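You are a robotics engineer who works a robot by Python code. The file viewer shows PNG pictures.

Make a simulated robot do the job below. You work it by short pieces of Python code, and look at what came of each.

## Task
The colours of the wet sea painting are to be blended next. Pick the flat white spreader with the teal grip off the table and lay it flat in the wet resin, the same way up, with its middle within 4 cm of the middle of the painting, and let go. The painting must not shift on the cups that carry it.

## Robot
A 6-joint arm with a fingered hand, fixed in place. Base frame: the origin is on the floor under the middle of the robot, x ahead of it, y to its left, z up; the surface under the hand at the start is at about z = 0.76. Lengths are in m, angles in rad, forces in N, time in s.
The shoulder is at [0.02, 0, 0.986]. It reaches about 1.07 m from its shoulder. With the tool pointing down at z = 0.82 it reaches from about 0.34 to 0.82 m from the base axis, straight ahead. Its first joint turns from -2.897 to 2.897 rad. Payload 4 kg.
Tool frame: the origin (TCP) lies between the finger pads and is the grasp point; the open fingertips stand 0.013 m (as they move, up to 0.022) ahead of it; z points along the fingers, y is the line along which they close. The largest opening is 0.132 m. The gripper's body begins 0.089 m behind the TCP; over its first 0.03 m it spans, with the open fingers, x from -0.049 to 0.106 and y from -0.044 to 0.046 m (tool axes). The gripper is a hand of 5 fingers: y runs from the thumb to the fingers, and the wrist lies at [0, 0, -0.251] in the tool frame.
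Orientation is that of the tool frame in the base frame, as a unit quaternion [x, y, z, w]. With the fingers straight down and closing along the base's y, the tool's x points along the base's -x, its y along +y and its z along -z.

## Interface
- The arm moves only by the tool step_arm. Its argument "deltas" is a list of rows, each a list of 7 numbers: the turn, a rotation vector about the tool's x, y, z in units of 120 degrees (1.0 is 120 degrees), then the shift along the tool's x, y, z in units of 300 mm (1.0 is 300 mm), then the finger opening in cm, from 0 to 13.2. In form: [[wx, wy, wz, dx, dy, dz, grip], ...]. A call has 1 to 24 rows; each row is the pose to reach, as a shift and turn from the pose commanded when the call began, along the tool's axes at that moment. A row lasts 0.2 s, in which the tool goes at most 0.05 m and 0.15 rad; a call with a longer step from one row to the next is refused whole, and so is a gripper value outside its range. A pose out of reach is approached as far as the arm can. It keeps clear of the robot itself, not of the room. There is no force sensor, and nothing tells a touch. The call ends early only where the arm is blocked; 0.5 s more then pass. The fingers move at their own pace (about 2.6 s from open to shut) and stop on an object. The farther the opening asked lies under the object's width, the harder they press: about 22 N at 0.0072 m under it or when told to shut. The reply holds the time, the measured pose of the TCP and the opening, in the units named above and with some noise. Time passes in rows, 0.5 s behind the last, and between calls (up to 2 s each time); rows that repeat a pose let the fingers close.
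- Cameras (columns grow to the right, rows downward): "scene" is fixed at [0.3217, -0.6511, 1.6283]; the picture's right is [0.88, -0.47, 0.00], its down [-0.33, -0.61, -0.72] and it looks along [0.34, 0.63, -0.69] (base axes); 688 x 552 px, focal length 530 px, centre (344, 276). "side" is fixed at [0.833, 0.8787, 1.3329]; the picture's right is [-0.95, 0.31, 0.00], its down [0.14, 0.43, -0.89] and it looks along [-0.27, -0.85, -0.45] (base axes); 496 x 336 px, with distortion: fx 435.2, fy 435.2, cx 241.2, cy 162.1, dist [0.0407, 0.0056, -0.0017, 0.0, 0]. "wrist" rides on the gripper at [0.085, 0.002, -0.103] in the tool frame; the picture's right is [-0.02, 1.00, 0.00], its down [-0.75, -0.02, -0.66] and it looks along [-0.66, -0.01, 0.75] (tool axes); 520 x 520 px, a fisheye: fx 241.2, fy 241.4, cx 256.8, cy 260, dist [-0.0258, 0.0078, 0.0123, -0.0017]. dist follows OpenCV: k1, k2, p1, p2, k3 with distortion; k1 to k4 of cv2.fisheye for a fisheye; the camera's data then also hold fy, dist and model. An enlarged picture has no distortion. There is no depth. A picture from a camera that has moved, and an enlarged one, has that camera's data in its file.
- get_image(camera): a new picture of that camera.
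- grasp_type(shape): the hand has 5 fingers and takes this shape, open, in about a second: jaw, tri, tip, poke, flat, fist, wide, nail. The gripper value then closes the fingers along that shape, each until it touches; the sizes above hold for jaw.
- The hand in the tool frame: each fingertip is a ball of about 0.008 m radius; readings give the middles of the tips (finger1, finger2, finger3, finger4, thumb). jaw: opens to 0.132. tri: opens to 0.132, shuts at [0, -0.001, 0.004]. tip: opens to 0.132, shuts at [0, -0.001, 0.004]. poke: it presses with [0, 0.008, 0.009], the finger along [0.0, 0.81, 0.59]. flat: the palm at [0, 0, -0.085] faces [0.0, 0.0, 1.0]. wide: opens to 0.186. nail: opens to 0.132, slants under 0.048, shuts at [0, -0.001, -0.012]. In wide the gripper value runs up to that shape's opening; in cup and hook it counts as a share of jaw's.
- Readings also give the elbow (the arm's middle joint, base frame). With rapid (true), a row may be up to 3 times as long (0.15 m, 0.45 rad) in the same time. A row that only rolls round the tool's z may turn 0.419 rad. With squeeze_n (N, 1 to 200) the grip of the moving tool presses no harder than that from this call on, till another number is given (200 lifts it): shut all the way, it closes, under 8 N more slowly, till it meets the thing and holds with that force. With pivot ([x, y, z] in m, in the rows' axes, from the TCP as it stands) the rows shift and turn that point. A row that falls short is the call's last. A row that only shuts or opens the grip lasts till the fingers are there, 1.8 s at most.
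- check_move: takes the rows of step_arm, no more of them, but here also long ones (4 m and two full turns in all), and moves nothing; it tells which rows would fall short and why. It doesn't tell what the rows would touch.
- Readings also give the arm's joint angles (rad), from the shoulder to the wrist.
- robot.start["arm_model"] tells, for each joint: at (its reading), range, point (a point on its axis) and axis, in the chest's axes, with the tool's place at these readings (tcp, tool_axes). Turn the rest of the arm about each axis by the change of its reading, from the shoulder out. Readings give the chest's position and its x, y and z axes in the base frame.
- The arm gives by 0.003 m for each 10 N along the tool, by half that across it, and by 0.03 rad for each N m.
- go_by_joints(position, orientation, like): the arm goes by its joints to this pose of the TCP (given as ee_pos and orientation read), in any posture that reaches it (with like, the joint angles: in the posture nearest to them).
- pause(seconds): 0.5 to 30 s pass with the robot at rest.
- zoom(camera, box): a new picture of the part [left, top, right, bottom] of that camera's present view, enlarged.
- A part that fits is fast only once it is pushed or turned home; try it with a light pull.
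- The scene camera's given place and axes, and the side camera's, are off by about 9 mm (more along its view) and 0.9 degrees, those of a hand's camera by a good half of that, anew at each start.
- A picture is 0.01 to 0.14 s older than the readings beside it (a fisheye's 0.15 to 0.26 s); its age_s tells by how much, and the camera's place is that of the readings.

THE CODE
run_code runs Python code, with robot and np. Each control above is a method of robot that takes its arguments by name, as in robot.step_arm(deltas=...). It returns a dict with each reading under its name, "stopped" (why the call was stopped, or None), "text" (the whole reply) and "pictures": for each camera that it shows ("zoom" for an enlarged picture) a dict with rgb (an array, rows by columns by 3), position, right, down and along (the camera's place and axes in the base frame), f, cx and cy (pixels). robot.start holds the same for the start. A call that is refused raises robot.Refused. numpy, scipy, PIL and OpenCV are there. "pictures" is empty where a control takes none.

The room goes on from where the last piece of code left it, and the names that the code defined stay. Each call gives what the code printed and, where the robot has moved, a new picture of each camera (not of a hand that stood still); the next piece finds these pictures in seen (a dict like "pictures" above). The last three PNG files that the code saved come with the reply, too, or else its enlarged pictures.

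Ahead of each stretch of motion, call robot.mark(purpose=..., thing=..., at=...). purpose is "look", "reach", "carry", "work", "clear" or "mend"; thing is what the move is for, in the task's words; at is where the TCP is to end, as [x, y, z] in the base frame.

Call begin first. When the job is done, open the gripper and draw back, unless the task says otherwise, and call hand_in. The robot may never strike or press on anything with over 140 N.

Request:
begin()

```text
The code runs in /workdir/runs/start0.
time: 0.0
ee_pos: [0.5701, 0.2219, 1.0076]
orientation: [0.001, 1.0, 0.0, 0.0]
width: 0.1322
shape: jaw
fingertips: [[0.0349, 0.0737, 0.005], [0.012, 0.0738, 0.0048], [-0.0125, 0.0751, 0.0051], [-0.0345, 0.0739, 0.0054], [0.0001, -0.0754, 0.003]]
joint angles: [-0.384, 0.492, 0.0, 1.499, 0.0, 1.152, -1.187]
elbow: [0.2498, 0.095, 1.3663]
chest position: [-0.0004, -0.0002, 0.9857]
chest axes: [[1.0, 0.0, 0.0], [0.0, 1.0, 0.0], [0.0, 0.0, 1.0]]
at 0 s; pictures: scene, wrist, side
```

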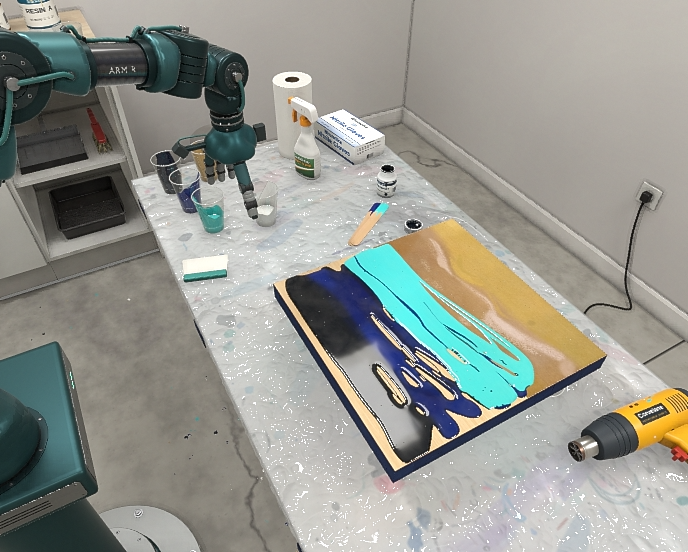

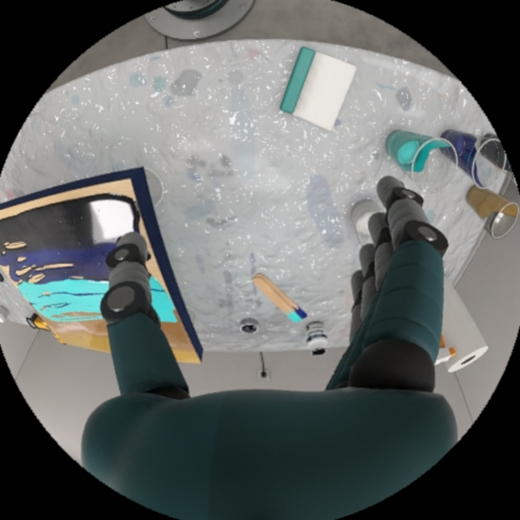

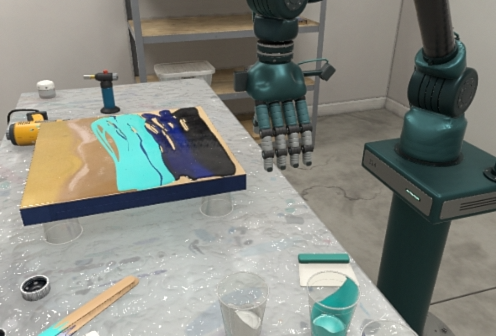

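```python
import numpy as np, cv2
from PIL import Image
print(robot.start.keys())
for k,v in robot.start['pictures'].items():
    print(k,{a:(b if a!='rgb' else b.shape) for a,b in v.items()})
print(robot.start['arm_model'])
zs=robot.zoom(camera='scene',box=[165,235,245,299])
zd=robot.zoom(camera='side',box=[285,235,375,305])
zw=robot.zoom(camera='wrist',box=[260,30,380,150])
for z in (zs,zd,zw):
    print({a:(b if a!='rgb' else b.shape) for a,b in z['pictures']['zoom'].items()})
```

```text
dict_keys(['stopped', 'text', 'time', 'ee_pos', 'orientation', 'width', 'shape', 'fingertips', 'joint angles', 'elbow', 'chest position', 'chest axes', 'pictures', 'arm_model'])
scene {'position': array([ 0.3217, -0.6511,  1.6283]), 'right': array([ 0.8812, -0.4727,  0.    ]), 'down': array([-0.328 , -0.6114, -0.7202]), 'along': array([ 0.3404,  0.6346, -0.6938]), 'f': 529.8, 'cx': 344.0, 'cy': 276.0, 'age_s': 0.037, 'rgb': (552, 688, 3)}
wrist {'position': array([0.4841, 0.2239, 1.1115]), 'right': array([ 2.000e-02,  9.998e-01, -4.000e-04]), 'down': array([ 0.7523, -0.0148,  0.6585]), 'along': array([ 0.6584, -0.0136, -0.7525]), 'f': 241.2, 'cx': 256.8, 'cy': 260.0, 'fy': 241.4, 'dist': array([-0.0258,  0.0078,  0.0123, -0.0017]), 'model': 'fisheye', 'age_s': 0.226, 'rgb': (520, 520, 3)}
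side {'position': array([0.833 , 0.8787, 1.3329]), 'right': array([-0.9522,  0.3056,  0.    ]), 'down': array([ 0.139 ,  0.4329, -0.8907]), 'along': array([-0.2722, -0.8481, -0.4547]), 'f': 435.2, 'cx': 241.2, 'cy': 162.1, 'fy': 435.2, 'dist': array([ 0.0407,  0.0056, -0.0017,  0.    ,  0.    ]), 'model': 'radial', 'age_s': 0.025, 'rgb': (336, 496, 3)}
{'at': [-0.38362, 0.49166, 0.0, 1.49854, -0.00017, 1.15157, -1.187], 'range': [[-2.86234, 2.86234], [-1.46608, 2.05949], [0.0, 0.0], [0.03491, 2.56563], [-1.46608, 1.46608], [-2.00713, 2.00713], [-3.00197, 3.00197]], 'point': [[0.02, 0.0, -0.1761], [0.02, 0.0, 0.0], [0.0797, 0.0241, 0.1203], [0.252, 0.0936, 0.3818], [0.4987, 0.1932, 0.3075], [0.5699, 0.2219, 0.2732], [0.5699, 0.2219, 0.2032]], 'axis': [[0.0, 0.0, -1.0], [-0.3743, 0.9273, 0.0], [0.0, 0.0, 0.0], [-0.3743, 0.9273, 0.0], [-0.3775, -0.1524, -0.9134], [-0.3744, 0.9273, 0.0001], [0.0, 0.0001, -1.0]], 'slides': [False, False, False, False, False, False, False], 'tcp': [0.5699, 0.2219, 0.0219], 'tool_axes': [[-1.0, 0.0, 0.0], [0.0, 1.0, 0.0001], [0.0, 0.0001, -1.0]]}
{'position': array([ 0.3217, -0.6511,  1.6283]), 'right': array([ 0.8812, -0.4727,  0.    ]), 'down': array([-0.328 , -0.6114, -0.7202]), 'along': array([ 0.3404,  0.6346, -0.6938]), 'f': 4556.4, 'cx': 1539.4, 'cy': 353.4, 'age_s': 0.037, 'rgb': (552, 688, 3)}
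{'position': array([0.833 , 0.8787, 1.3329]), 'right': array([-0.9522,  0.3056,  0.    ]), 'down': array([ 0.139 ,  0.4329, -0.8907]), 'along': array([-0.2722, -0.8481, -0.4547]), 'f': 2062.2, 'cx': -171.0, 'cy': -344.3, 'age_s': 0.025, 'rgb': (331, 496, 3)}
{'position': array([0.4841, 0.2239, 1.1115]), 'right': array([ 2.000e-02,  9.998e-01, -4.000e-04]), 'down': array([ 0.7523, -0.0148,  0.6585]), 'along': array([ 0.6584, -0.0136, -0.7525]), 'f': 443.3, 'cx': 58.7, 'cy': 738.3, 'age_s': 0.226, 'rgb': (520, 520, 3)}
at 0 s; pictures: 002_zoom.png, 003_zoom.png, 004_zoom.png
```

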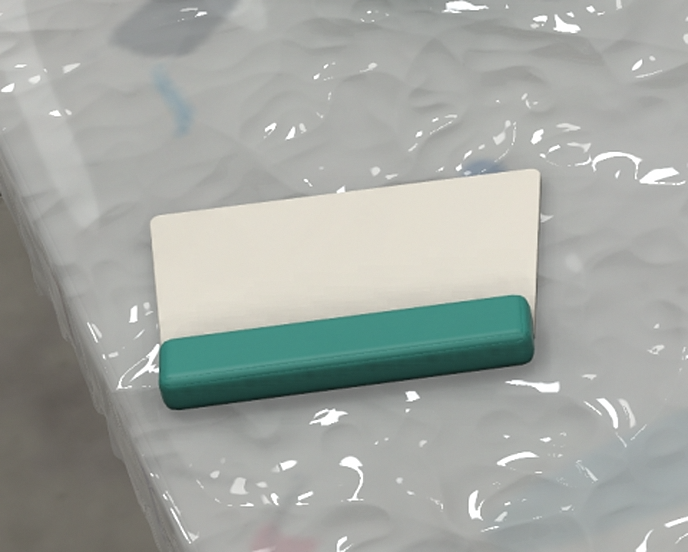

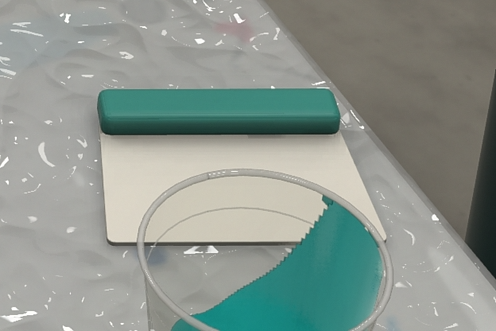

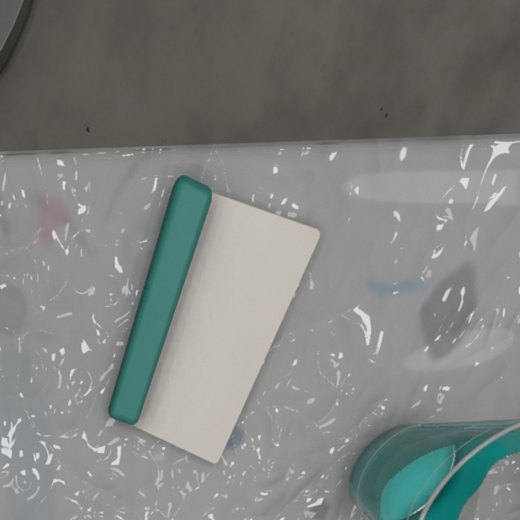

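```python
def ray(c,u,v):
    p=np.array([[[u,v]]],float)
    K=np.array([[c['f'],0,c['cx']],[0,c.get('fy',c['f']),c['cy']],[0,0,1]])
    m=c.get('model')
    if m=='fisheye': x,y=cv2.fisheye.undistortPoints(p,K,np.array(c['dist']))[0,0]
    elif m=='radial': x,y=cv2.undistortPoints(p,K,np.array(c['dist']))[0,0]
    else: x,y=(u-c['cx'])/c['f'],(v-c['cy'])/c['f']
    d=x*c['right']+y*c['down']+c['along']
    return np.array(c['position']),d/np.linalg.norm(d)
def onz(c,u,v,z):
    o,d=ray(c,u,v); return o+d*(z-o[2])/d[2]
def tri(*obs):
    A=np.zeros((3,3));b=np.zeros(3);R=[]
    for c,u,v in obs:
        o,d=ray(c,u,v);M=np.eye(3)-np.outer(d,d);A+=M;b+=M@o;R.append((o,M))
    p=np.linalg.solve(A,b)
    return p,[round(float(np.linalg.norm(M@(p-o))),4) for o,M in R]
np.set_printoptions(precision=4,suppress=True)
S=zs['pictures']['zoom'];D=zd['pictures']['zoom'];W=zw['pictures']['zoom']
# plate corner near robot, plate far corner
print(tri((S,150,217),(D,388,243),(W,321,230)))
print(tri((S,541,168),(D,107,244),(W,218,465)))
for z in (0.76,):
  for n,c,pts in (('S',S,[(150,217),(541,168),(165,408),(535,360)]),('D',D,[(388,243),(107,244)]),('W',W,[(321,230),(218,465),(212,192),(136,425)])):
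    print(n,[onz(c,u,v,z) for u,v in pts])
# top of grip
print(tri((S,168,343),(D,335,112),(W,207,190)))
print(tri((S,523,297),(D,106,112),(W,132,421)))
print(tri((S,172,370),(D,328,91),(W,181,180)))
print(tri((S,528,328),(D,104,92),(W,112,413)))
a=robot.zoom(camera='scene',box=[260,200,620,490])
b=robot.zoom(camera='side',box=[10,90,260,260])
c=robot.zoom(camera='wrist',box=[0,150,220,370])
```

```text
(array([0.4348, 0.3639, 0.7655]), [0.0103, 0.0044, 0.006])
(array([0.5392, 0.3322, 0.7671]), [0.0105, 0.0052, 0.0057])
S [array([0.427 , 0.3784, 0.76  ]), array([0.5316, 0.346 , 0.76  ]), array([0.409 , 0.3006, 0.76  ]), array([0.5037, 0.271 , 0.76  ])]
D [array([0.4361, 0.3595, 0.76  ]), array([0.5413, 0.3263, 0.76  ])]
W [array([0.4393, 0.3626, 0.76  ]), array([0.5453, 0.3315, 0.76  ]), array([0.4253, 0.3026, 0.76  ]), array([0.5217, 0.2733, 0.76  ])]
(array([0.4227, 0.2995, 0.7766]), [0.0092, 0.004, 0.0054])
(array([0.5133, 0.2713, 0.7781]), [0.0094, 0.0046, 0.0054])
(array([0.4198, 0.287 , 0.7777]), [0.0088, 0.0036, 0.0057])
(array([0.5094, 0.259 , 0.7782]), [0.0084, 0.004, 0.0053])
at 0 s; pictures: 005_zoom.png, 006_zoom.png, 007_zoom.png
```

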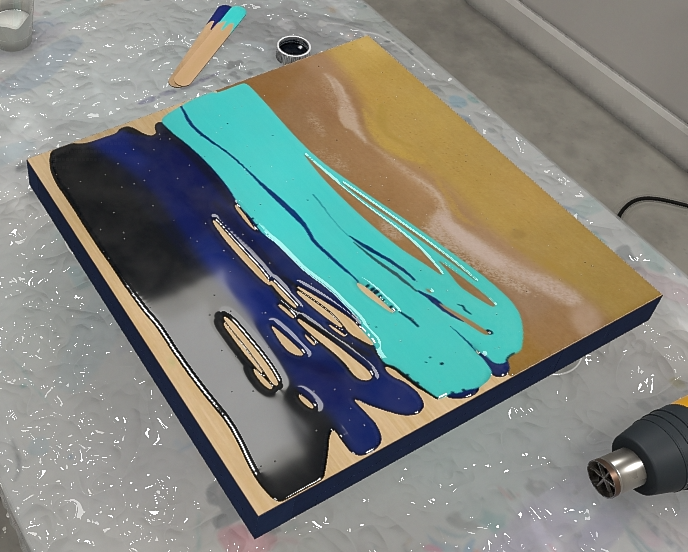

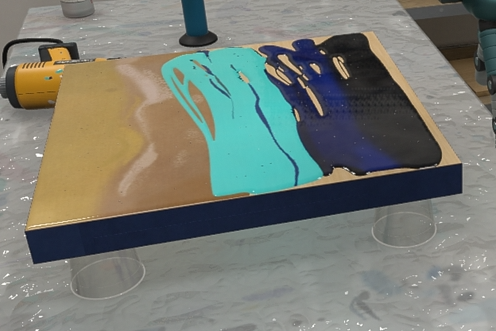

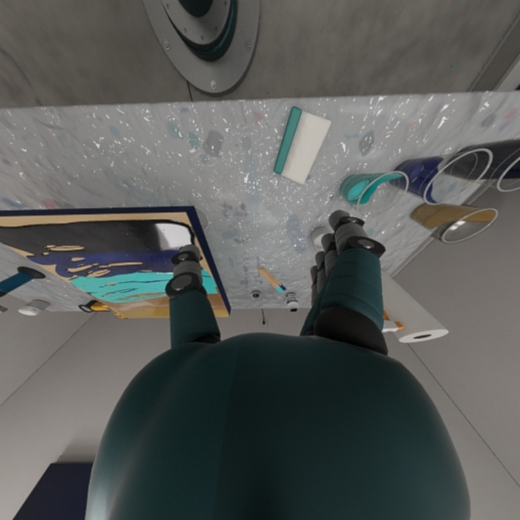

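```python
import os
def zoom(cam,box):
    return robot.zoom(camera=cam,box=box)['pictures']['zoom']
def sheet(cs,name,cols=2):
    h=max(c['rgb'].shape[0] for c in cs);w=max(c['rgb'].shape[1] for c in cs)
    rows=(len(cs)+cols-1)//cols
    im=np.zeros((rows*h,cols*w,3),np.uint8)
    for i,c in enumerate(cs):
        r=c['rgb'];im[(i//cols)*h:(i//cols)*h+r.shape[0],(i%cols)*w:(i%cols)*w+r.shape[1]]=r
    Image.fromarray(im).save(name);print(name,w,h)
sc=[zoom('scene',[u-40,v-32,u+40,v+32]) for u,v in ((276,286),(451,220),(604,357),(395,472))]
sd=[zoom('side',[max(u-37,0),v-25,max(u-37,0)+74,v+25]) for u,v in ((243,175),(22,210),(42,122),(198,106))]
sheet(sc,'sc.png');sheet(sd,'sd.png')
h=[zoom('scene',[165,130,285,226]),zoom('side',[230,90,348,178])]
sheet(h,'h.png')
```

```text
sc.png 688 552
sd.png 496 331
h.png 688 552
at 0 s; pictures: sc.png, sd.png, h.png
```

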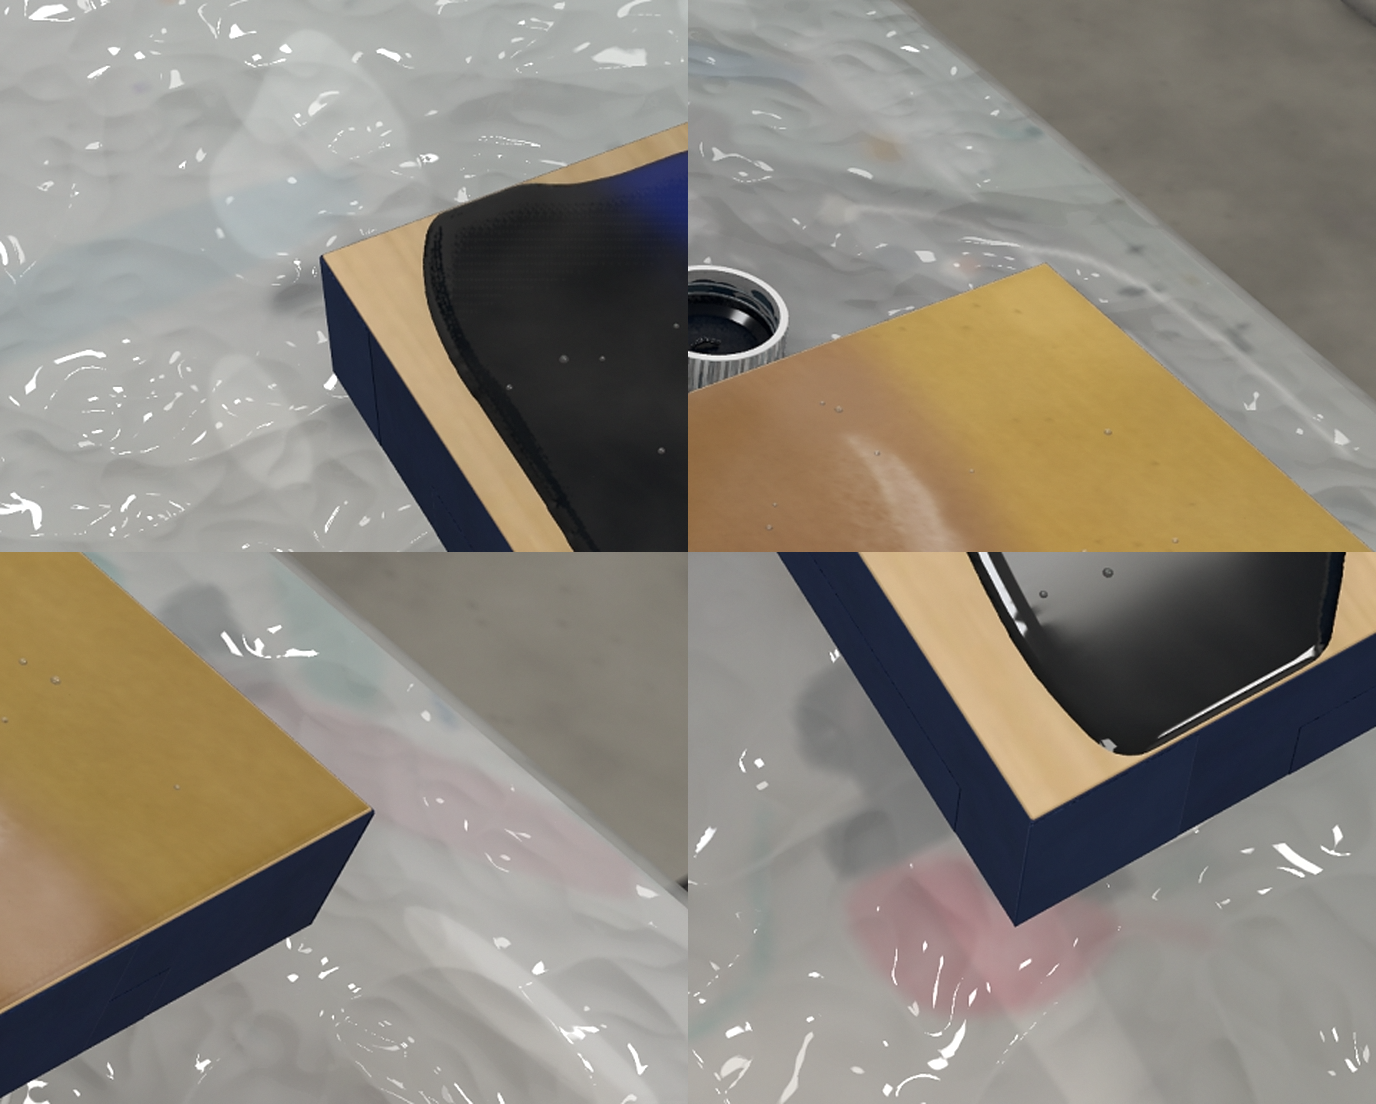

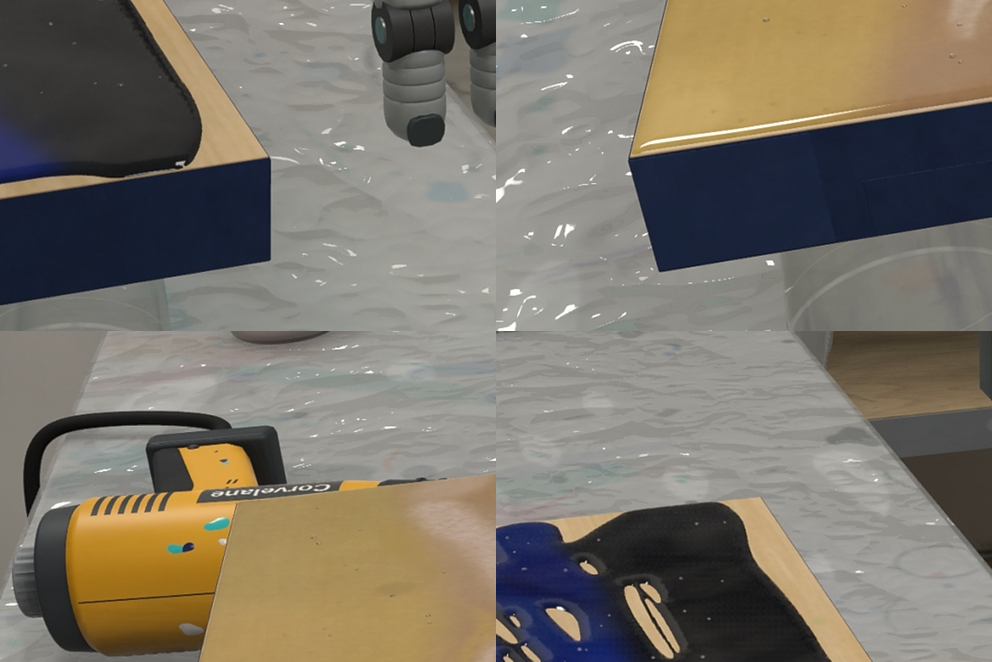

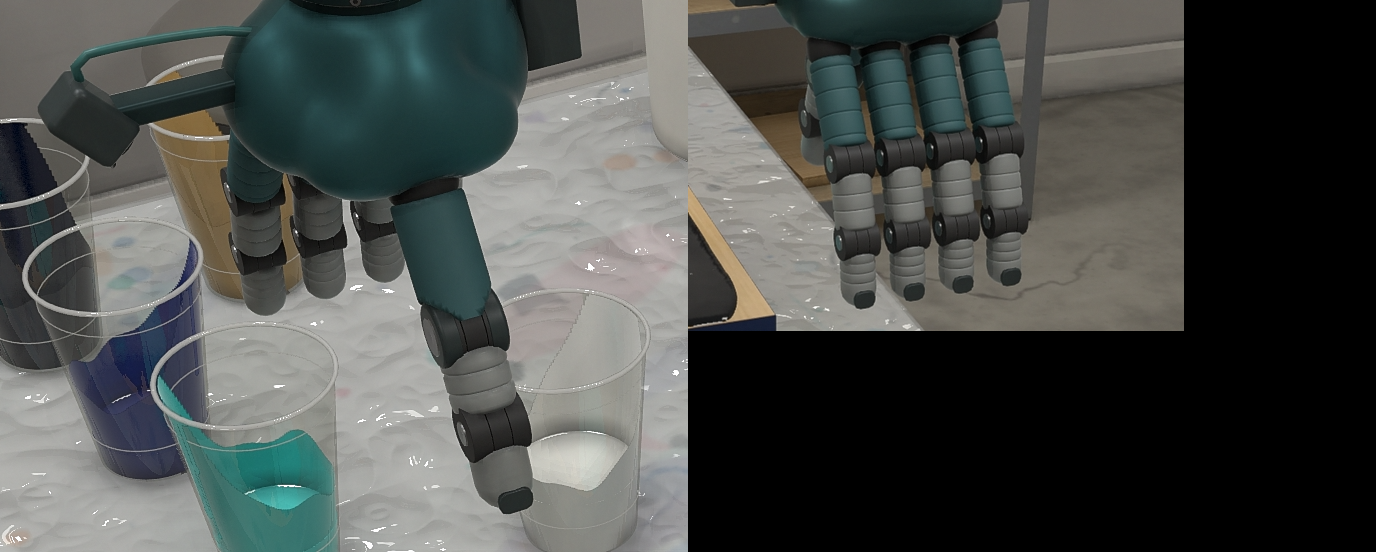

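```python
w1=zoom('wrist',[100,140,180,220])
w2=zoom('wrist',[160,300,240,380])
w3=zoom('wrist',[270,40,365,135])
w4=zoom('wrist',[230,255,340,365])
sheet([w1,w2,w3,w4],'w.png')
s5=zoom('scene',[335,165,435,255]); d5=zoom('side',[10,262,150,336])
sheet([s5,d5],'x.png')
for c in (w1,w2,w3,w4): print(c['f'],c['cx'],c['cy'],c['along'])
```

```text
w.png 520 520
x.png 688 552
981.8 847.9 669.3 [ 0.6584 -0.0136 -0.7525]
1247.0 598.2 -209.6 [ 0.6584 -0.0136 -0.7525]
581.6 31.9 854.0 [ 0.6584 -0.0136 -0.7525]
1016.1 123.1 21.8 [ 0.6584 -0.0136 -0.7525]
at 0 s; pictures: w.png, x.png
```

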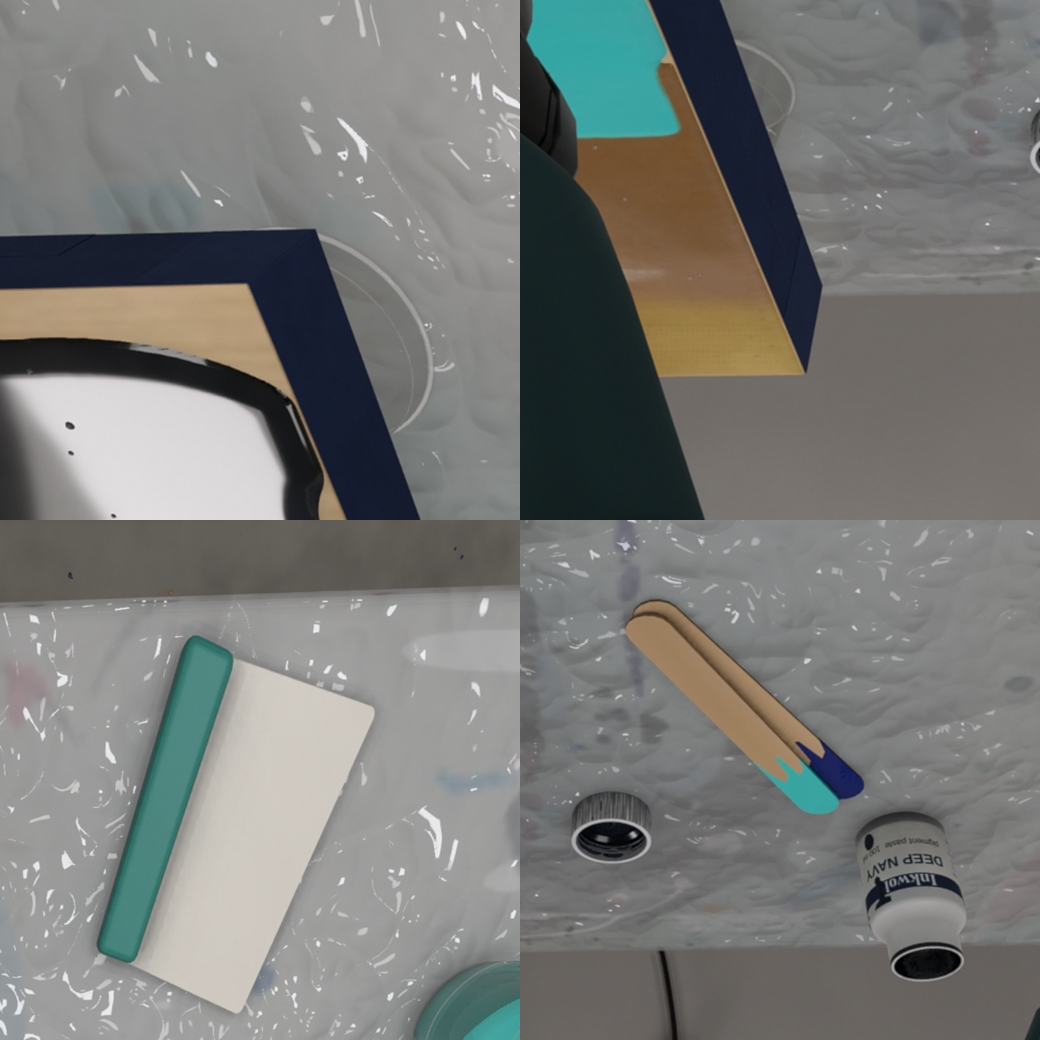

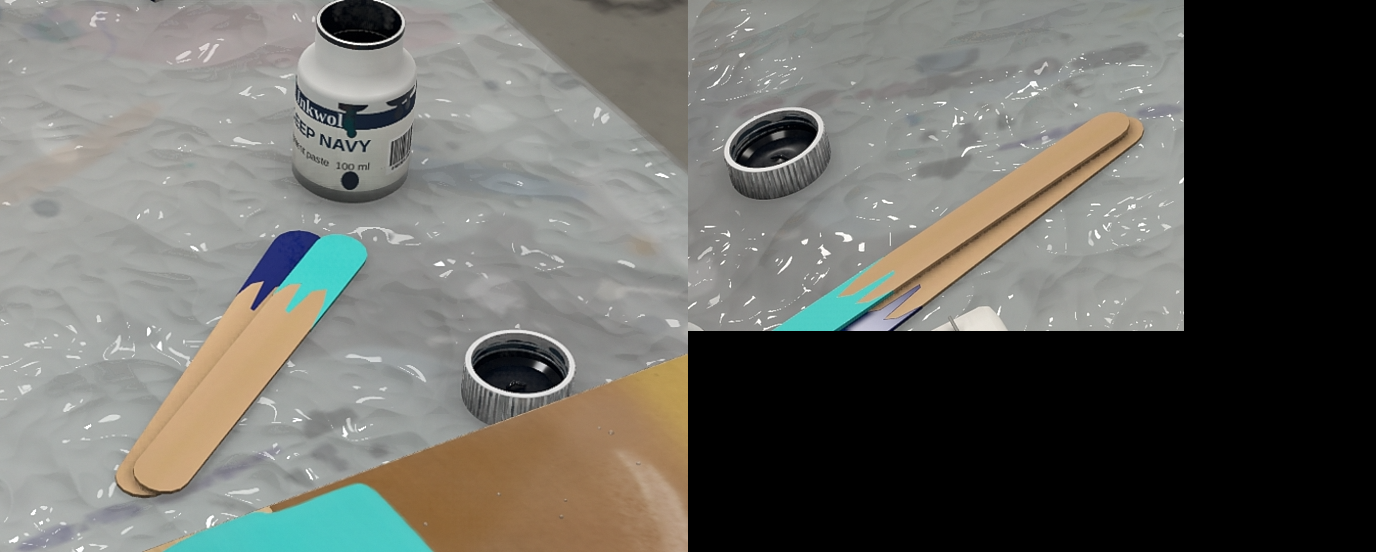

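```python
from scipy.optimize import least_squares
from scipy.spatial.transform import Rotation as Ro
st=robot.start
def tool(r): return np.array(r['ee_pos']),Ro.from_quat(r['orientation']).as_matrix()
p0,R0=tool(st)
tips=[p0+R0@np.array(t) for t in st['fingertips']]
obs=[] # name, camera kind, cam, u, v, sigma(m)
def add(n,k,c,u,v,s=0.0005): obs.append((n,k,c,u,v,s))
add('P0',0,sc[0],323,256);add('P0',1,sd[0],268,157);add('P0',2,w1,248,284)
add('P0b',0,sc[0],333,371);add('P0b',1,sd[0],271,260);add('P0b',2,w1,316,229)
add('P1',0,sc[1],358,263);add('P1',1,sd[1],135,157);add('P1',2,w2,285,374)
add('P1b',1,sd[1],164,271);add('P1b',2,w2,303,286)
add('P2',0,sc[2],373,259);add('P2',1,sd[2],235,173)
add('P3',0,sc[3],344,269);add('P3',1,sd[3],263,167)
add('cap',0,s5,519,362);add('cap',1,d5,87,140);add('cap',2,w4,91,320)
add('bot',0,s5,361,23);add('bot',2,w4,408,442)
add('c1',0,S,149,216);add('c1',1,D,389,243);add('c1',2,w3,377,188)
add('c2',0,S,542,167);add('c2',1,D,106,243);add('c2',2,w3,239,496)
add('notch',0,s5,290,313);add('notch',1,d5,207,271);add('notch',2,w4,257,237)
add('t0',0,h[0],264,294,.001);add('t1',0,h[0],324,278,.001);add('t2',0,h[0],383,262,.001);add('t4',0,h[0],503,486,.001)
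add('t3',1,h[1],170,289,.001);add('t2',1,h[1],219,282,.001);add('t1',1,h[1],268,275,.001);add('t0',1,h[1],316,268,.001)
known={'t%d'%i:tips[i] for i in range(5)}
def cor(c,k,x):
    e=x[6*k:6*k+6];B=np.array([c['right'],c['down'],c['along']]).T
    B2=B@Ro.from_rotvec(e[3:]).as_matrix()
    c2=dict(c);c2['position']=np.array(c['position'])+B@e[:3];c2['right'],c2['down'],c2['along']=B2.T
    return c2
def fit(extra=None):
    names=sorted({o[0] for o in obs}-set(known))
    X0=np.concatenate([np.zeros(18)]+[tri(*[(o[2],o[3],o[4]) for o in obs if o[0]==n])[0] for n in names])
    def res(x):
        P=dict(known);P.update({n:x[18+3*i:21+3*i] for i,n in enumerate(names)})
        r=[]
        for n,k,c,u,v,s in obs:
            o,d=ray(cor(c,k,x),u,v);q=P[n]-o;r+=list((q-d*(q@d))/s)
        for k,f in ((0,1),(1,1),(2,.55)):
            r+=list(x[6*k:6*k+3]/(np.array([.005,.005,.009])*f))+list(x[6*k+3:6*k+6]/(.009*f))
        for n in('P1','P2','P3'): r.append((P[n][2]-P['P0'][2])/.0007)
        r+=list((P['P0']-P['P0b'])[:2]/.0005)+list((P['P1']-P['P1b'])[:2]/.0005)
        r+=list((P['P0']+P['P2']-P['P1']-P['P3'])/.0007)
        r.append((P['c1'][2]-P['c2'][2])/.0005)
        if extra: r+=extra(P)
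        return np.array(r)
    s=least_squares(res,X0,x_scale=0.01)
    P={n:s.x[18+3*i:21+3*i] for i,n in enumerate(names)}
    cov=np.linalg.inv(s.jac.T@s.jac);sd_=np.sqrt(np.diag(cov))
    print('cost',s.cost);print(s.x[:18].reshape(3,6))
    for i,n in enumerate(names):print(n,P[n],sd_[18+3*i:21+3*i])
    return s.x[:18],P
E,P=fit()
print('centre',(P['P0']+P['P1']+P['P2']+P['P3'])/4,[np.linalg.norm(P[a]-P[b]) for a,b in(('P0','P1'),('P1','P2'),('P2','P3'),('P3','P0'))])
Sc,Dc,Wc=cor(S,0,E),cor(D,1,E),cor(W,2,E)
print(tri((Sc,168,343),(Dc,335,112),(Wc,207,190)))
print(tri((Sc,523,297),(Dc,106,112),(Wc,132,421)))
print(tri((Sc,172,370),(Dc,328,91),(Wc,181,180)))
print(tri((Sc,528,328),(Dc,104,92),(Wc,112,413)))
```

```text
cost 13.23952331308862
[[ 0.004  -0.001  -0.0031 -0.0006  0.0132  0.0013]
 [ 0.0011 -0.0003  0.0004 -0.0034 -0.0078  0.    ]
 [ 0.0022  0.004   0.0047  0.0023  0.0008  0.0019]]
P0 [0.5722 0.0807 0.8723] [0.0008 0.0013 0.0009]
P0b [0.5717 0.081  0.8326] [0.0008 0.0013 0.0011]
P1 [1.0253 0.0814 0.8723] [0.0026 0.0021 0.001 ]
P1b [1.0256 0.0817 0.8328] [0.0026 0.0021 0.0013]
P2 [ 1.0269 -0.3714  0.8723] [0.0031 0.0039 0.0012]
P3 [ 0.5736 -0.3722  0.8723] [0.0019 0.0035 0.0012]
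bot [1.0312 0.3706 0.8427] [0.0028 0.0019 0.0016]
c1 [0.4456 0.3642 0.7645] [0.0009 0.0011 0.0014]
c2 [0.55   0.3316 0.7646] [0.0007 0.001  0.0014]
cap [1.0056 0.1977 0.7813] [0.0025 0.0018 0.0015]
notch [0.9491 0.29   0.7662] [0.0022 0.0016 0.0016]
centre [ 0.7995 -0.1454  0.8723] [np.float64(0.4531823740122075), np.float64(0.45285421161194983), np.float64(0.453305620584916), np.float64(0.45287032370940067)]
(array([0.4333, 0.2996, 0.7748]), [0.0006, 0.0003, 0.0007])
(array([0.5238, 0.2713, 0.775 ]), [0.0005, 0.0002, 0.0005])
(array([0.4304, 0.2871, 0.7758]), [0.0013, 0.0009, 0.0013])
(array([0.5199, 0.2589, 0.775 ]), [0.0014, 0.0008, 0.0009])
at 0 s; pictures: none, as the robot has not moved
```

```python
def proj(c,p):
    p=np.atleast_2d(p)-c['position'];q=np.stack([p@c['right'],p@c['down'],p@c['along']],1)
    return np.stack([c['f']*q[:,0]/q[:,2]+c['cx'],c['f']*q[:,1]/q[:,2]+c['cy']],1)
A=cor(a['pictures']['zoom'],0,E)
xs=np.linspace(1.05,0.55,750);ys=np.linspace(0.105,-0.395,750)
G=np.array([[x,y,0.873] for x in xs for y in ys]);uv=proj(A,G).reshape(750,750,2).astype(np.float32)
im=cv2.remap(A['rgb'],uv[...,0],uv[...,1],cv2.INTER_CUBIC)
cv2.circle(im,(375,375),60,(255,0,0),1);cv2.circle(im,(375,375),3,(255,0,0),-1)
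Image.fromarray(im).save('ortho.png')
# fit of a rounded box to the teal silhouettes
views=[cor(zoom('scene',[178,252,234,297]),0,E),cor(zoom('side',[292,240,360,286]),1,E),cor(zoom('wrist',[272,40,362,130]),2,E)]
def teal(c):
    r=c['rgb'].astype(float);m=((r[...,1]-r[...,0])>0.25*r[...,1])&(r[...,1]>25)
    n,l,s,ce=cv2.connectedComponentsWithStats(m.astype(np.uint8))
    return l,s,ce
hulls=[]
for c in views:
    l,s,ce=teal(c);u,v=proj(c,[0.477,0.279,0.774])[0];k=l[int(v),int(u)]
    pts=np.argwhere(l==k)[:,::-1].astype(float);hulls.append(pts[cv2.convexHull(pts.astype(np.float32),returnPoints=False)[:,0]])
angs=np.linspace(0,2*np.pi,72,endpoint=False);dirs=np.stack([np.cos(angs),np.sin(angs)],1)
def boxres(x,views,hulls):
    cx,cy,cz,yaw,L,Wd,H,rr=x[:8];Rm=Ro.from_euler('z',yaw).as_matrix()
    cs=np.array([[i*(L/2-rr),j*(Wd/2-rr),k*(H/2-rr)] for i in(-1,1) for j in(-1,1) for k in(-1,1)])@Rm.T+[cx,cy,cz]
    out=[]
    for i,(c,hh) in enumerate(zip(views,hulls)):
        off=x[8+2*i:10+2*i]
        sup=(hh@dirs.T).max(0)+0.5
        for d,sv in zip(dirs,sup):
            n=d[0]*c['right']+d[1]*c['down']-(sv-d@[c['cx'],c['cy']])/c['f']*c['along'];n/=np.linalg.norm(n)
            out.append((((cs-c['position']-off[0]*c['right']-off[1]*c['down'])@n).max()+rr)/0.0003)
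        out+=list(off/0.0005)
    return np.array(out)
s=least_squares(boxres,[0.477,0.279,0.769,-0.3,0.1,0.02,0.012,0.003]+[0]*6,args=(views,hulls),x_scale=0.001,loss='soft_l1')
print(s.x,s.cost);BOX=s.x[:8]
sheet(views,'v.png')
```

```text
[ 0.4764  0.2797  0.7696 -0.3027  0.0987  0.0191  0.0123  0.0036  0.0001
 -0.0001  0.0001  0.0002  0.0001  0.    ] 7.401346152199045
v.png 688 552
at 0 s; pictures: ortho.png, v.png
```

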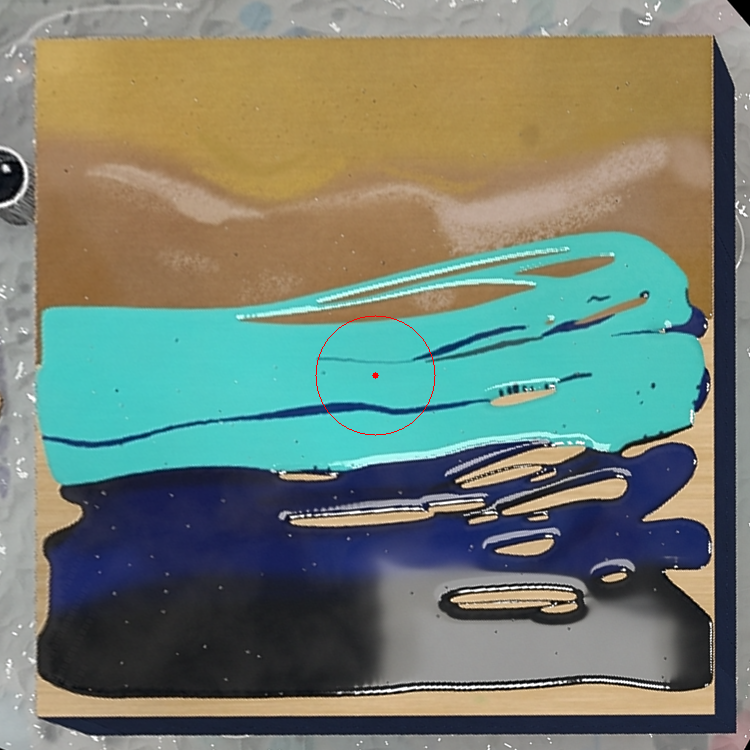

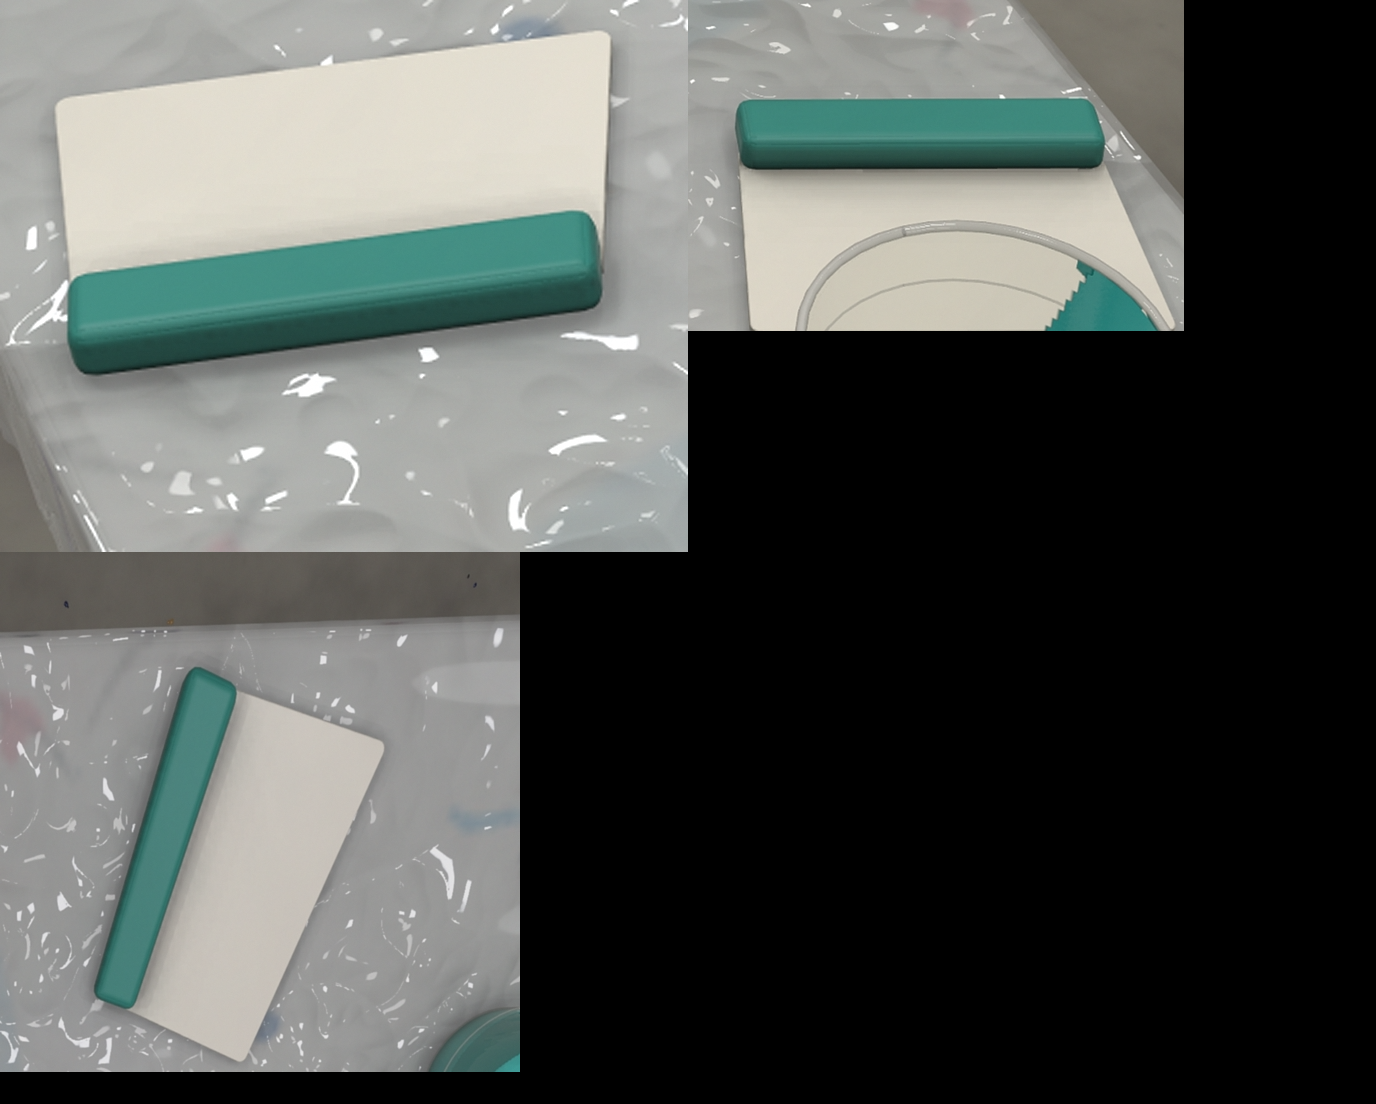

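```python
Rdown=np.diag([-1.,1.,-1.])
def Ryaw(y,tilt=0): return Ro.from_euler('z',y).as_matrix()@Rdown@Ro.from_euler('x',tilt).as_matrix()
cmd={'p':np.array([0.5700,0.2219,1.0076]),'R':Rdown.copy()}
def rows_of(path):
    rows=[]
    for p,R,g in path:
        w=Ro.from_matrix(cmd['R'].T@R).as_rotvec()/np.radians(120);d=cmd['R'].T@(np.array(p)-cmd['p'])/0.3
        rows.append([float(v) for v in (*w,*d,g)])
    return rows
def go(path,**kw):
    r=robot.step_arm(deltas=rows_of(path),**kw)
    cmd['p'],cmd['R']=np.array(path[-1][0],float),path[-1][1]
    print(r['text'])
    return r
def ease(t): return t*t*(3-2*t)
def bez(pts,t):
    pts=[np.array(p,float) for p in pts]
    while len(pts)>1: pts=[a*(1-t)+b*t for a,b in zip(pts,pts[1:])]
    return pts[0]
yaw0=BOX[3]
pre=np.array([BOX[0],BOX[1],0.815])
N=11
path=[(bez([cmd['p'],[pre[0],pre[1],0.93],pre],ease(i/N)),Ryaw(yaw0*ease(min(1,i/(N-1)))),4.0) for i in range(1,N+1)]
print(robot.check_move(deltas=rows_of(path))['text'])
robot.mark(purpose='reach',thing='flat white spreader with the teal grip',at=[float(BOX[0]),float(BOX[1]),0.779])
r1=go(path)
```

```text
every row is in reach
fingertips at the last pose, as now bent (base frame): [[0.465, 0.361, 0.81], [0.487, 0.354, 0.81], [0.51, 0.347, 0.81], [0.532, 0.34, 0.81], [0.454, 0.207, 0.812]]
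time: 2.8
ee_pos: [0.4755, 0.2802, 0.8109]
orientation: [0.152, 0.988, 0.002, -0.002]
width: 0.0402
shape: jaw
fingertips: [[0.035, 0.028, 0.0051], [0.0113, 0.0276, 0.0054], [-0.0122, 0.0274, 0.0048], [-0.0355, 0.0275, 0.0049], [-0.0006, -0.0297, 0.0026]]
joint angles: [-0.548, 0.618, 0.0, 1.915, -0.005, 0.607, -0.716]
elbow: [0.2739, 0.153, 1.3359]
joints allow a turn about the tool's z of: [3.665, -2.269]
chest position: [-0.0004, -0.0002, 0.9857]
chest axes: [[1.0, 0.0, 0.0], [0.0, 1.0, 0.0], [0.0, 0.0, 1.0]]
at 3 s; pictures: scene, wrist, side
```

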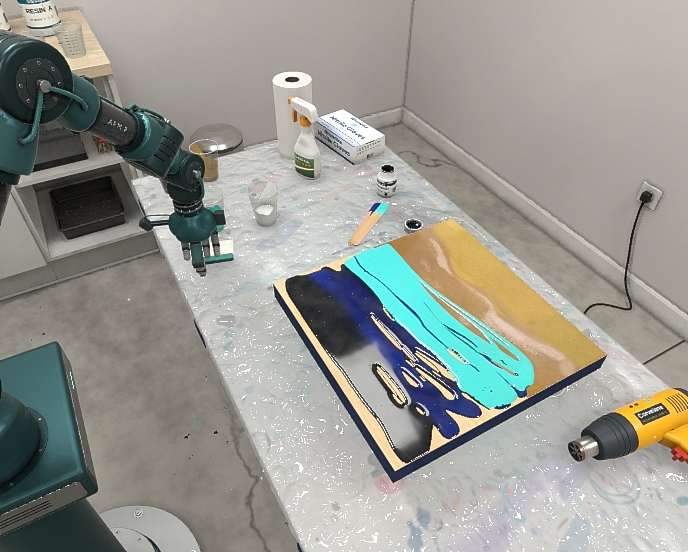

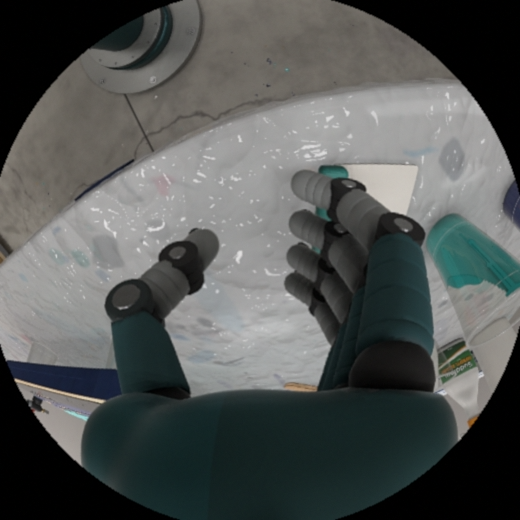

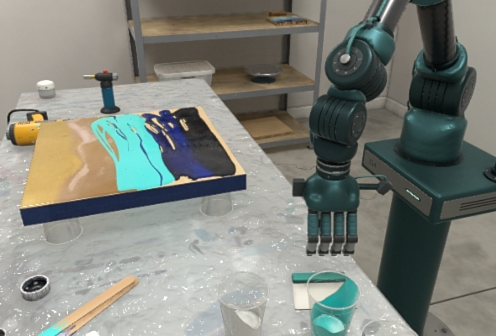

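```python
v0=zoom('scene',[170,215,260,287]);v1=zoom('side',[275,235,385,320]);v2=zoom('wrist',[290,130,440,280])
for k in seen: print(k,seen[k]['position'],seen[k]['along'],seen[k]['age_s'])
```

```text
scene [ 0.3217 -0.6511  1.6283] [ 0.3404  0.6346 -0.6938] 0.026
wrist [0.3942 0.3073 0.9149] [ 0.6232 -0.2071 -0.7543] 0.249
side [0.833  0.8787 1.3329] [-0.2722 -0.8481 -0.4547] 0.048
at 3 s; pictures: 030_zoom.png, 031_zoom.png, 032_zoom.png
```

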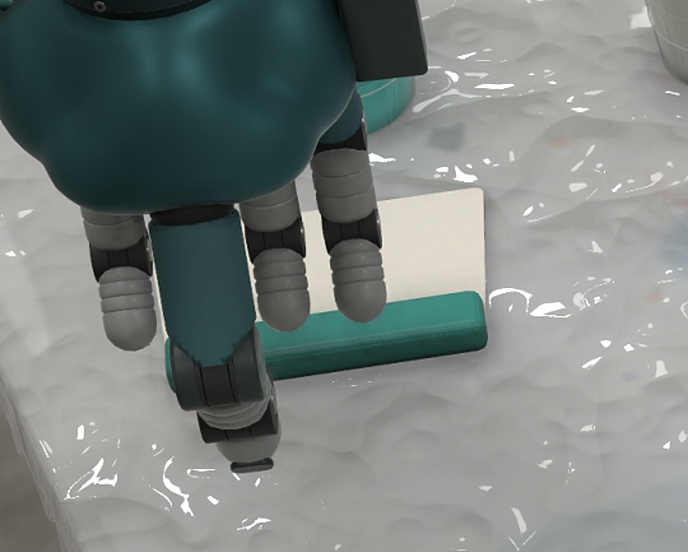

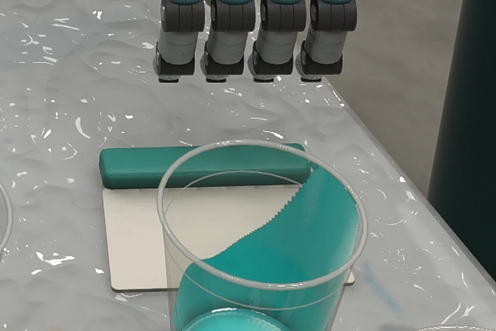

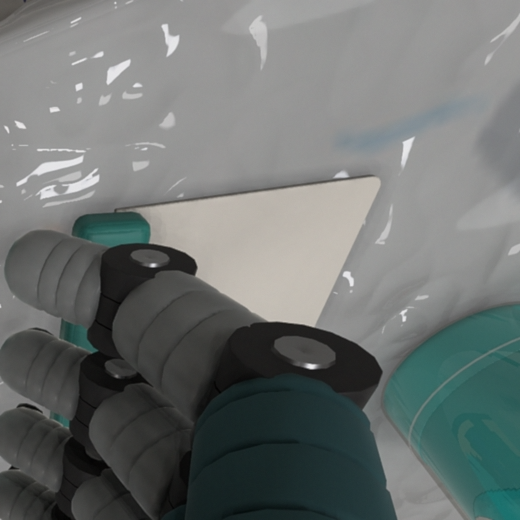

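```python
V0,V1,V2=cor(v0,0,E),cor(v1,1,E),cor(v2,2,E)
c2=tri((V0,484,186),(V1,110,290));c1=tri((V1,355,285),(V2,384,175))
print(c2,c1)
print(onz(V0,484,186,.7645),onz(V1,110,290,.7645),onz(V2,384,175,.7645),onz(V1,355,285,.7645))
print('before',P['c2'],P['c1'])
g=robot.get_image(camera='wrist');print(g['text'])
print(g['pictures']['wrist']['position'])
vv=[zoom('scene',[185,228,245,276]),zoom('side',[285,262,355,318])]
sheet(vv,'vv.png')
for k,c in ((0,vv[0]),(1,vv[1])):
    print(c['f'],c['cx'],c['cy'])
# cups
F=cor(st['pictures']['scene'],0,E)
print('cups',onz(F,213,226,.762),onz(F,266,219,.762),onz(F,190,207,.762))
```

```text
(array([0.5817, 0.3799, 0.7647]), [0.0003, 0.0003]) (array([0.4763, 0.4093, 0.7635]), [0.0007, 0.0007])
[0.5815 0.3802 0.7645] [0.5819 0.3797 0.7645] [0.4753 0.409  0.7645] [0.4774 0.4097 0.7645]
before [0.55   0.3316 0.7646] [0.4456 0.3642 0.7645]
taken
[0.3942 0.3073 0.9149]
vv.png 688 552
6075.2 1823.2 551.2
2582.4 -217.6 -590.9
cups [0.5544 0.459  0.762 ] [0.6876 0.4212 0.762 ] [0.5263 0.5678 0.762 ]
at 3 s; pictures: vv.png
```

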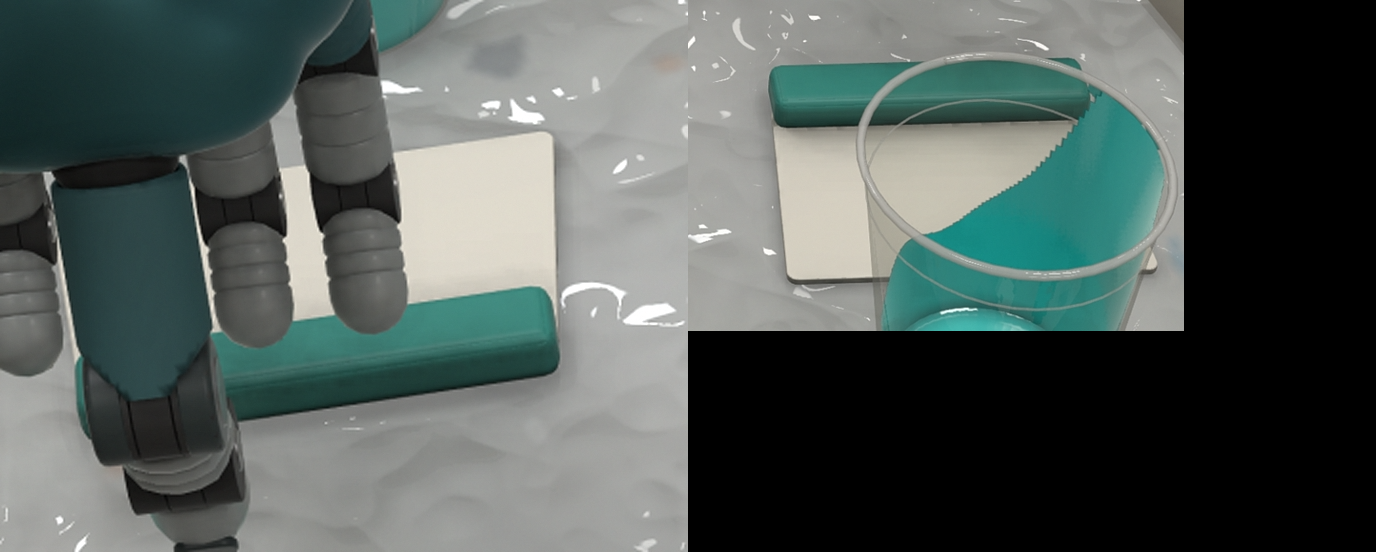

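```python
def frame(c1,c2):
    e=(c2-c1)[:2];y=np.arctan2(e[1],e[0]);return (c1+c2)/2,y
m0,y0=frame(P['c1'],P['c2']);m1,y1=frame(c1[0],c2[0])
loc=Ro.from_euler('z',-y0).apply(BOX[:3]-m0);m1[2]=m0[2]
bar=m1+Ro.from_euler('z',y1).apply(loc);print(loc,bar,np.degrees(y1))
def draw(c,bar,yaw,Rm=None):
    im=c['rgb'].copy();Rm=Ro.from_euler('z',yaw).as_matrix() if Rm is None else Rm
    L,Wd,H=BOX[4:7]
    for z in(H/2,-H/2):
        q=np.array([[-L/2,-Wd/2,z],[L/2,-Wd/2,z],[L/2,Wd/2,z],[-L/2,Wd/2,z]])@Rm.T+bar
        cv2.polylines(im,[np.round(proj(c,q)*16).astype(np.int32)],True,(255,0,0),1,cv2.LINE_AA,4)
    q=np.array([[-.048,0,-loc[2]],[-.0547,-loc[1],-loc[2]],[.0547,-loc[1],-loc[2]],[.048,0,-loc[2]]])@Rm.T+bar
    cv2.polylines(im,[np.round(proj(c,q)*16).astype(np.int32)],False,(0,0,255),1,cv2.LINE_AA,4)
    d=dict(c);d['rgb']=im;return d
sheet([draw(cor(vv[0],0,E),bar,y1),draw(cor(vv[1],1,E),bar,y1),draw(V2,bar,y1)],'o.png')
rim=tri((cor(h[0],0,E),245,376),(cor(vv[1],1,E),329,165));print('teal cup rim',rim)
cc=cor(vv[1],1,E);rad=160/cc['f']*((rim[0]-cc['position'])@cc['along']);print('radius',rad)
print('in grip axes',Ro.from_euler('z',-y1).apply(rim[0]-bar))
# where the fingertips are by the fixed cameras
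p,R=tool(r1)
for i,(u,v) in {0:(129,324),2:(284,303),3:(358,294)}.items():
    t=p+R@np.array(r1['fingertips'][i]);print(i,t,proj(V0,t),(u,v))
for i,(u,v) in {0:(321,66),1:(273,66),2:(225,66),3:(176,66)}.items():
    t=p+R@np.array(r1['fingertips'][i]);print(i,t,proj(V1,t))
def fk(q):
    m=st['arm_model'];p=np.array(m['tcp']);R=np.array(m['tool_axes']).T
    for i in range(6,-1,-1):
        ax=np.array(m['axis'][i]);
        if not ax.any():continue
        Q=Ro.from_rotvec(ax*(q[i]-m['at'][i])).as_matrix();pt=np.array(m['point'][i]);p=pt+Q@(p-pt);R=Q@R
    return p+[0,0,0.9857],R
print(fk(r1['joint angles']))
```

```text
[-0.0002 -0.0715  0.005 ] [0.5096 0.3258 0.7696] -15.600473818828752
o.png 688 552
teal cup rim (array([0.5548, 0.4495, 0.8645]), [0.0002, 0.0002])
radius 0.04039000881953785
in grip axes [0.0103 0.1313 0.095 ]
0 [0.4505 0.3174 0.8061] [[127.2674 330.146 ]] (129, 324)
2 [0.4954 0.3027 0.8061] [[285.865  311.8072]] (284, 303)
3 [0.5176 0.2958 0.8059] [[363.6335 302.5804]] (358, 294)
0 [0.4505 0.3174 0.8061] [[313.9978  70.7494]]
1 [0.473  0.3099 0.8056] [[264.5134  70.9827]]
2 [0.4954 0.3027 0.8061] [[215.7269  69.9932]]
3 [0.5176 0.2958 0.8059] [[167.3533  70.5562]]
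(array([0.4752, 0.2795, 0.8116]), array([[-0.9542,  0.2993, -0.0006],
       [ 0.2993,  0.9542,  0.0044],
       [ 0.0019,  0.0041, -1.    ]]))
at 3 s; pictures: o.png
```

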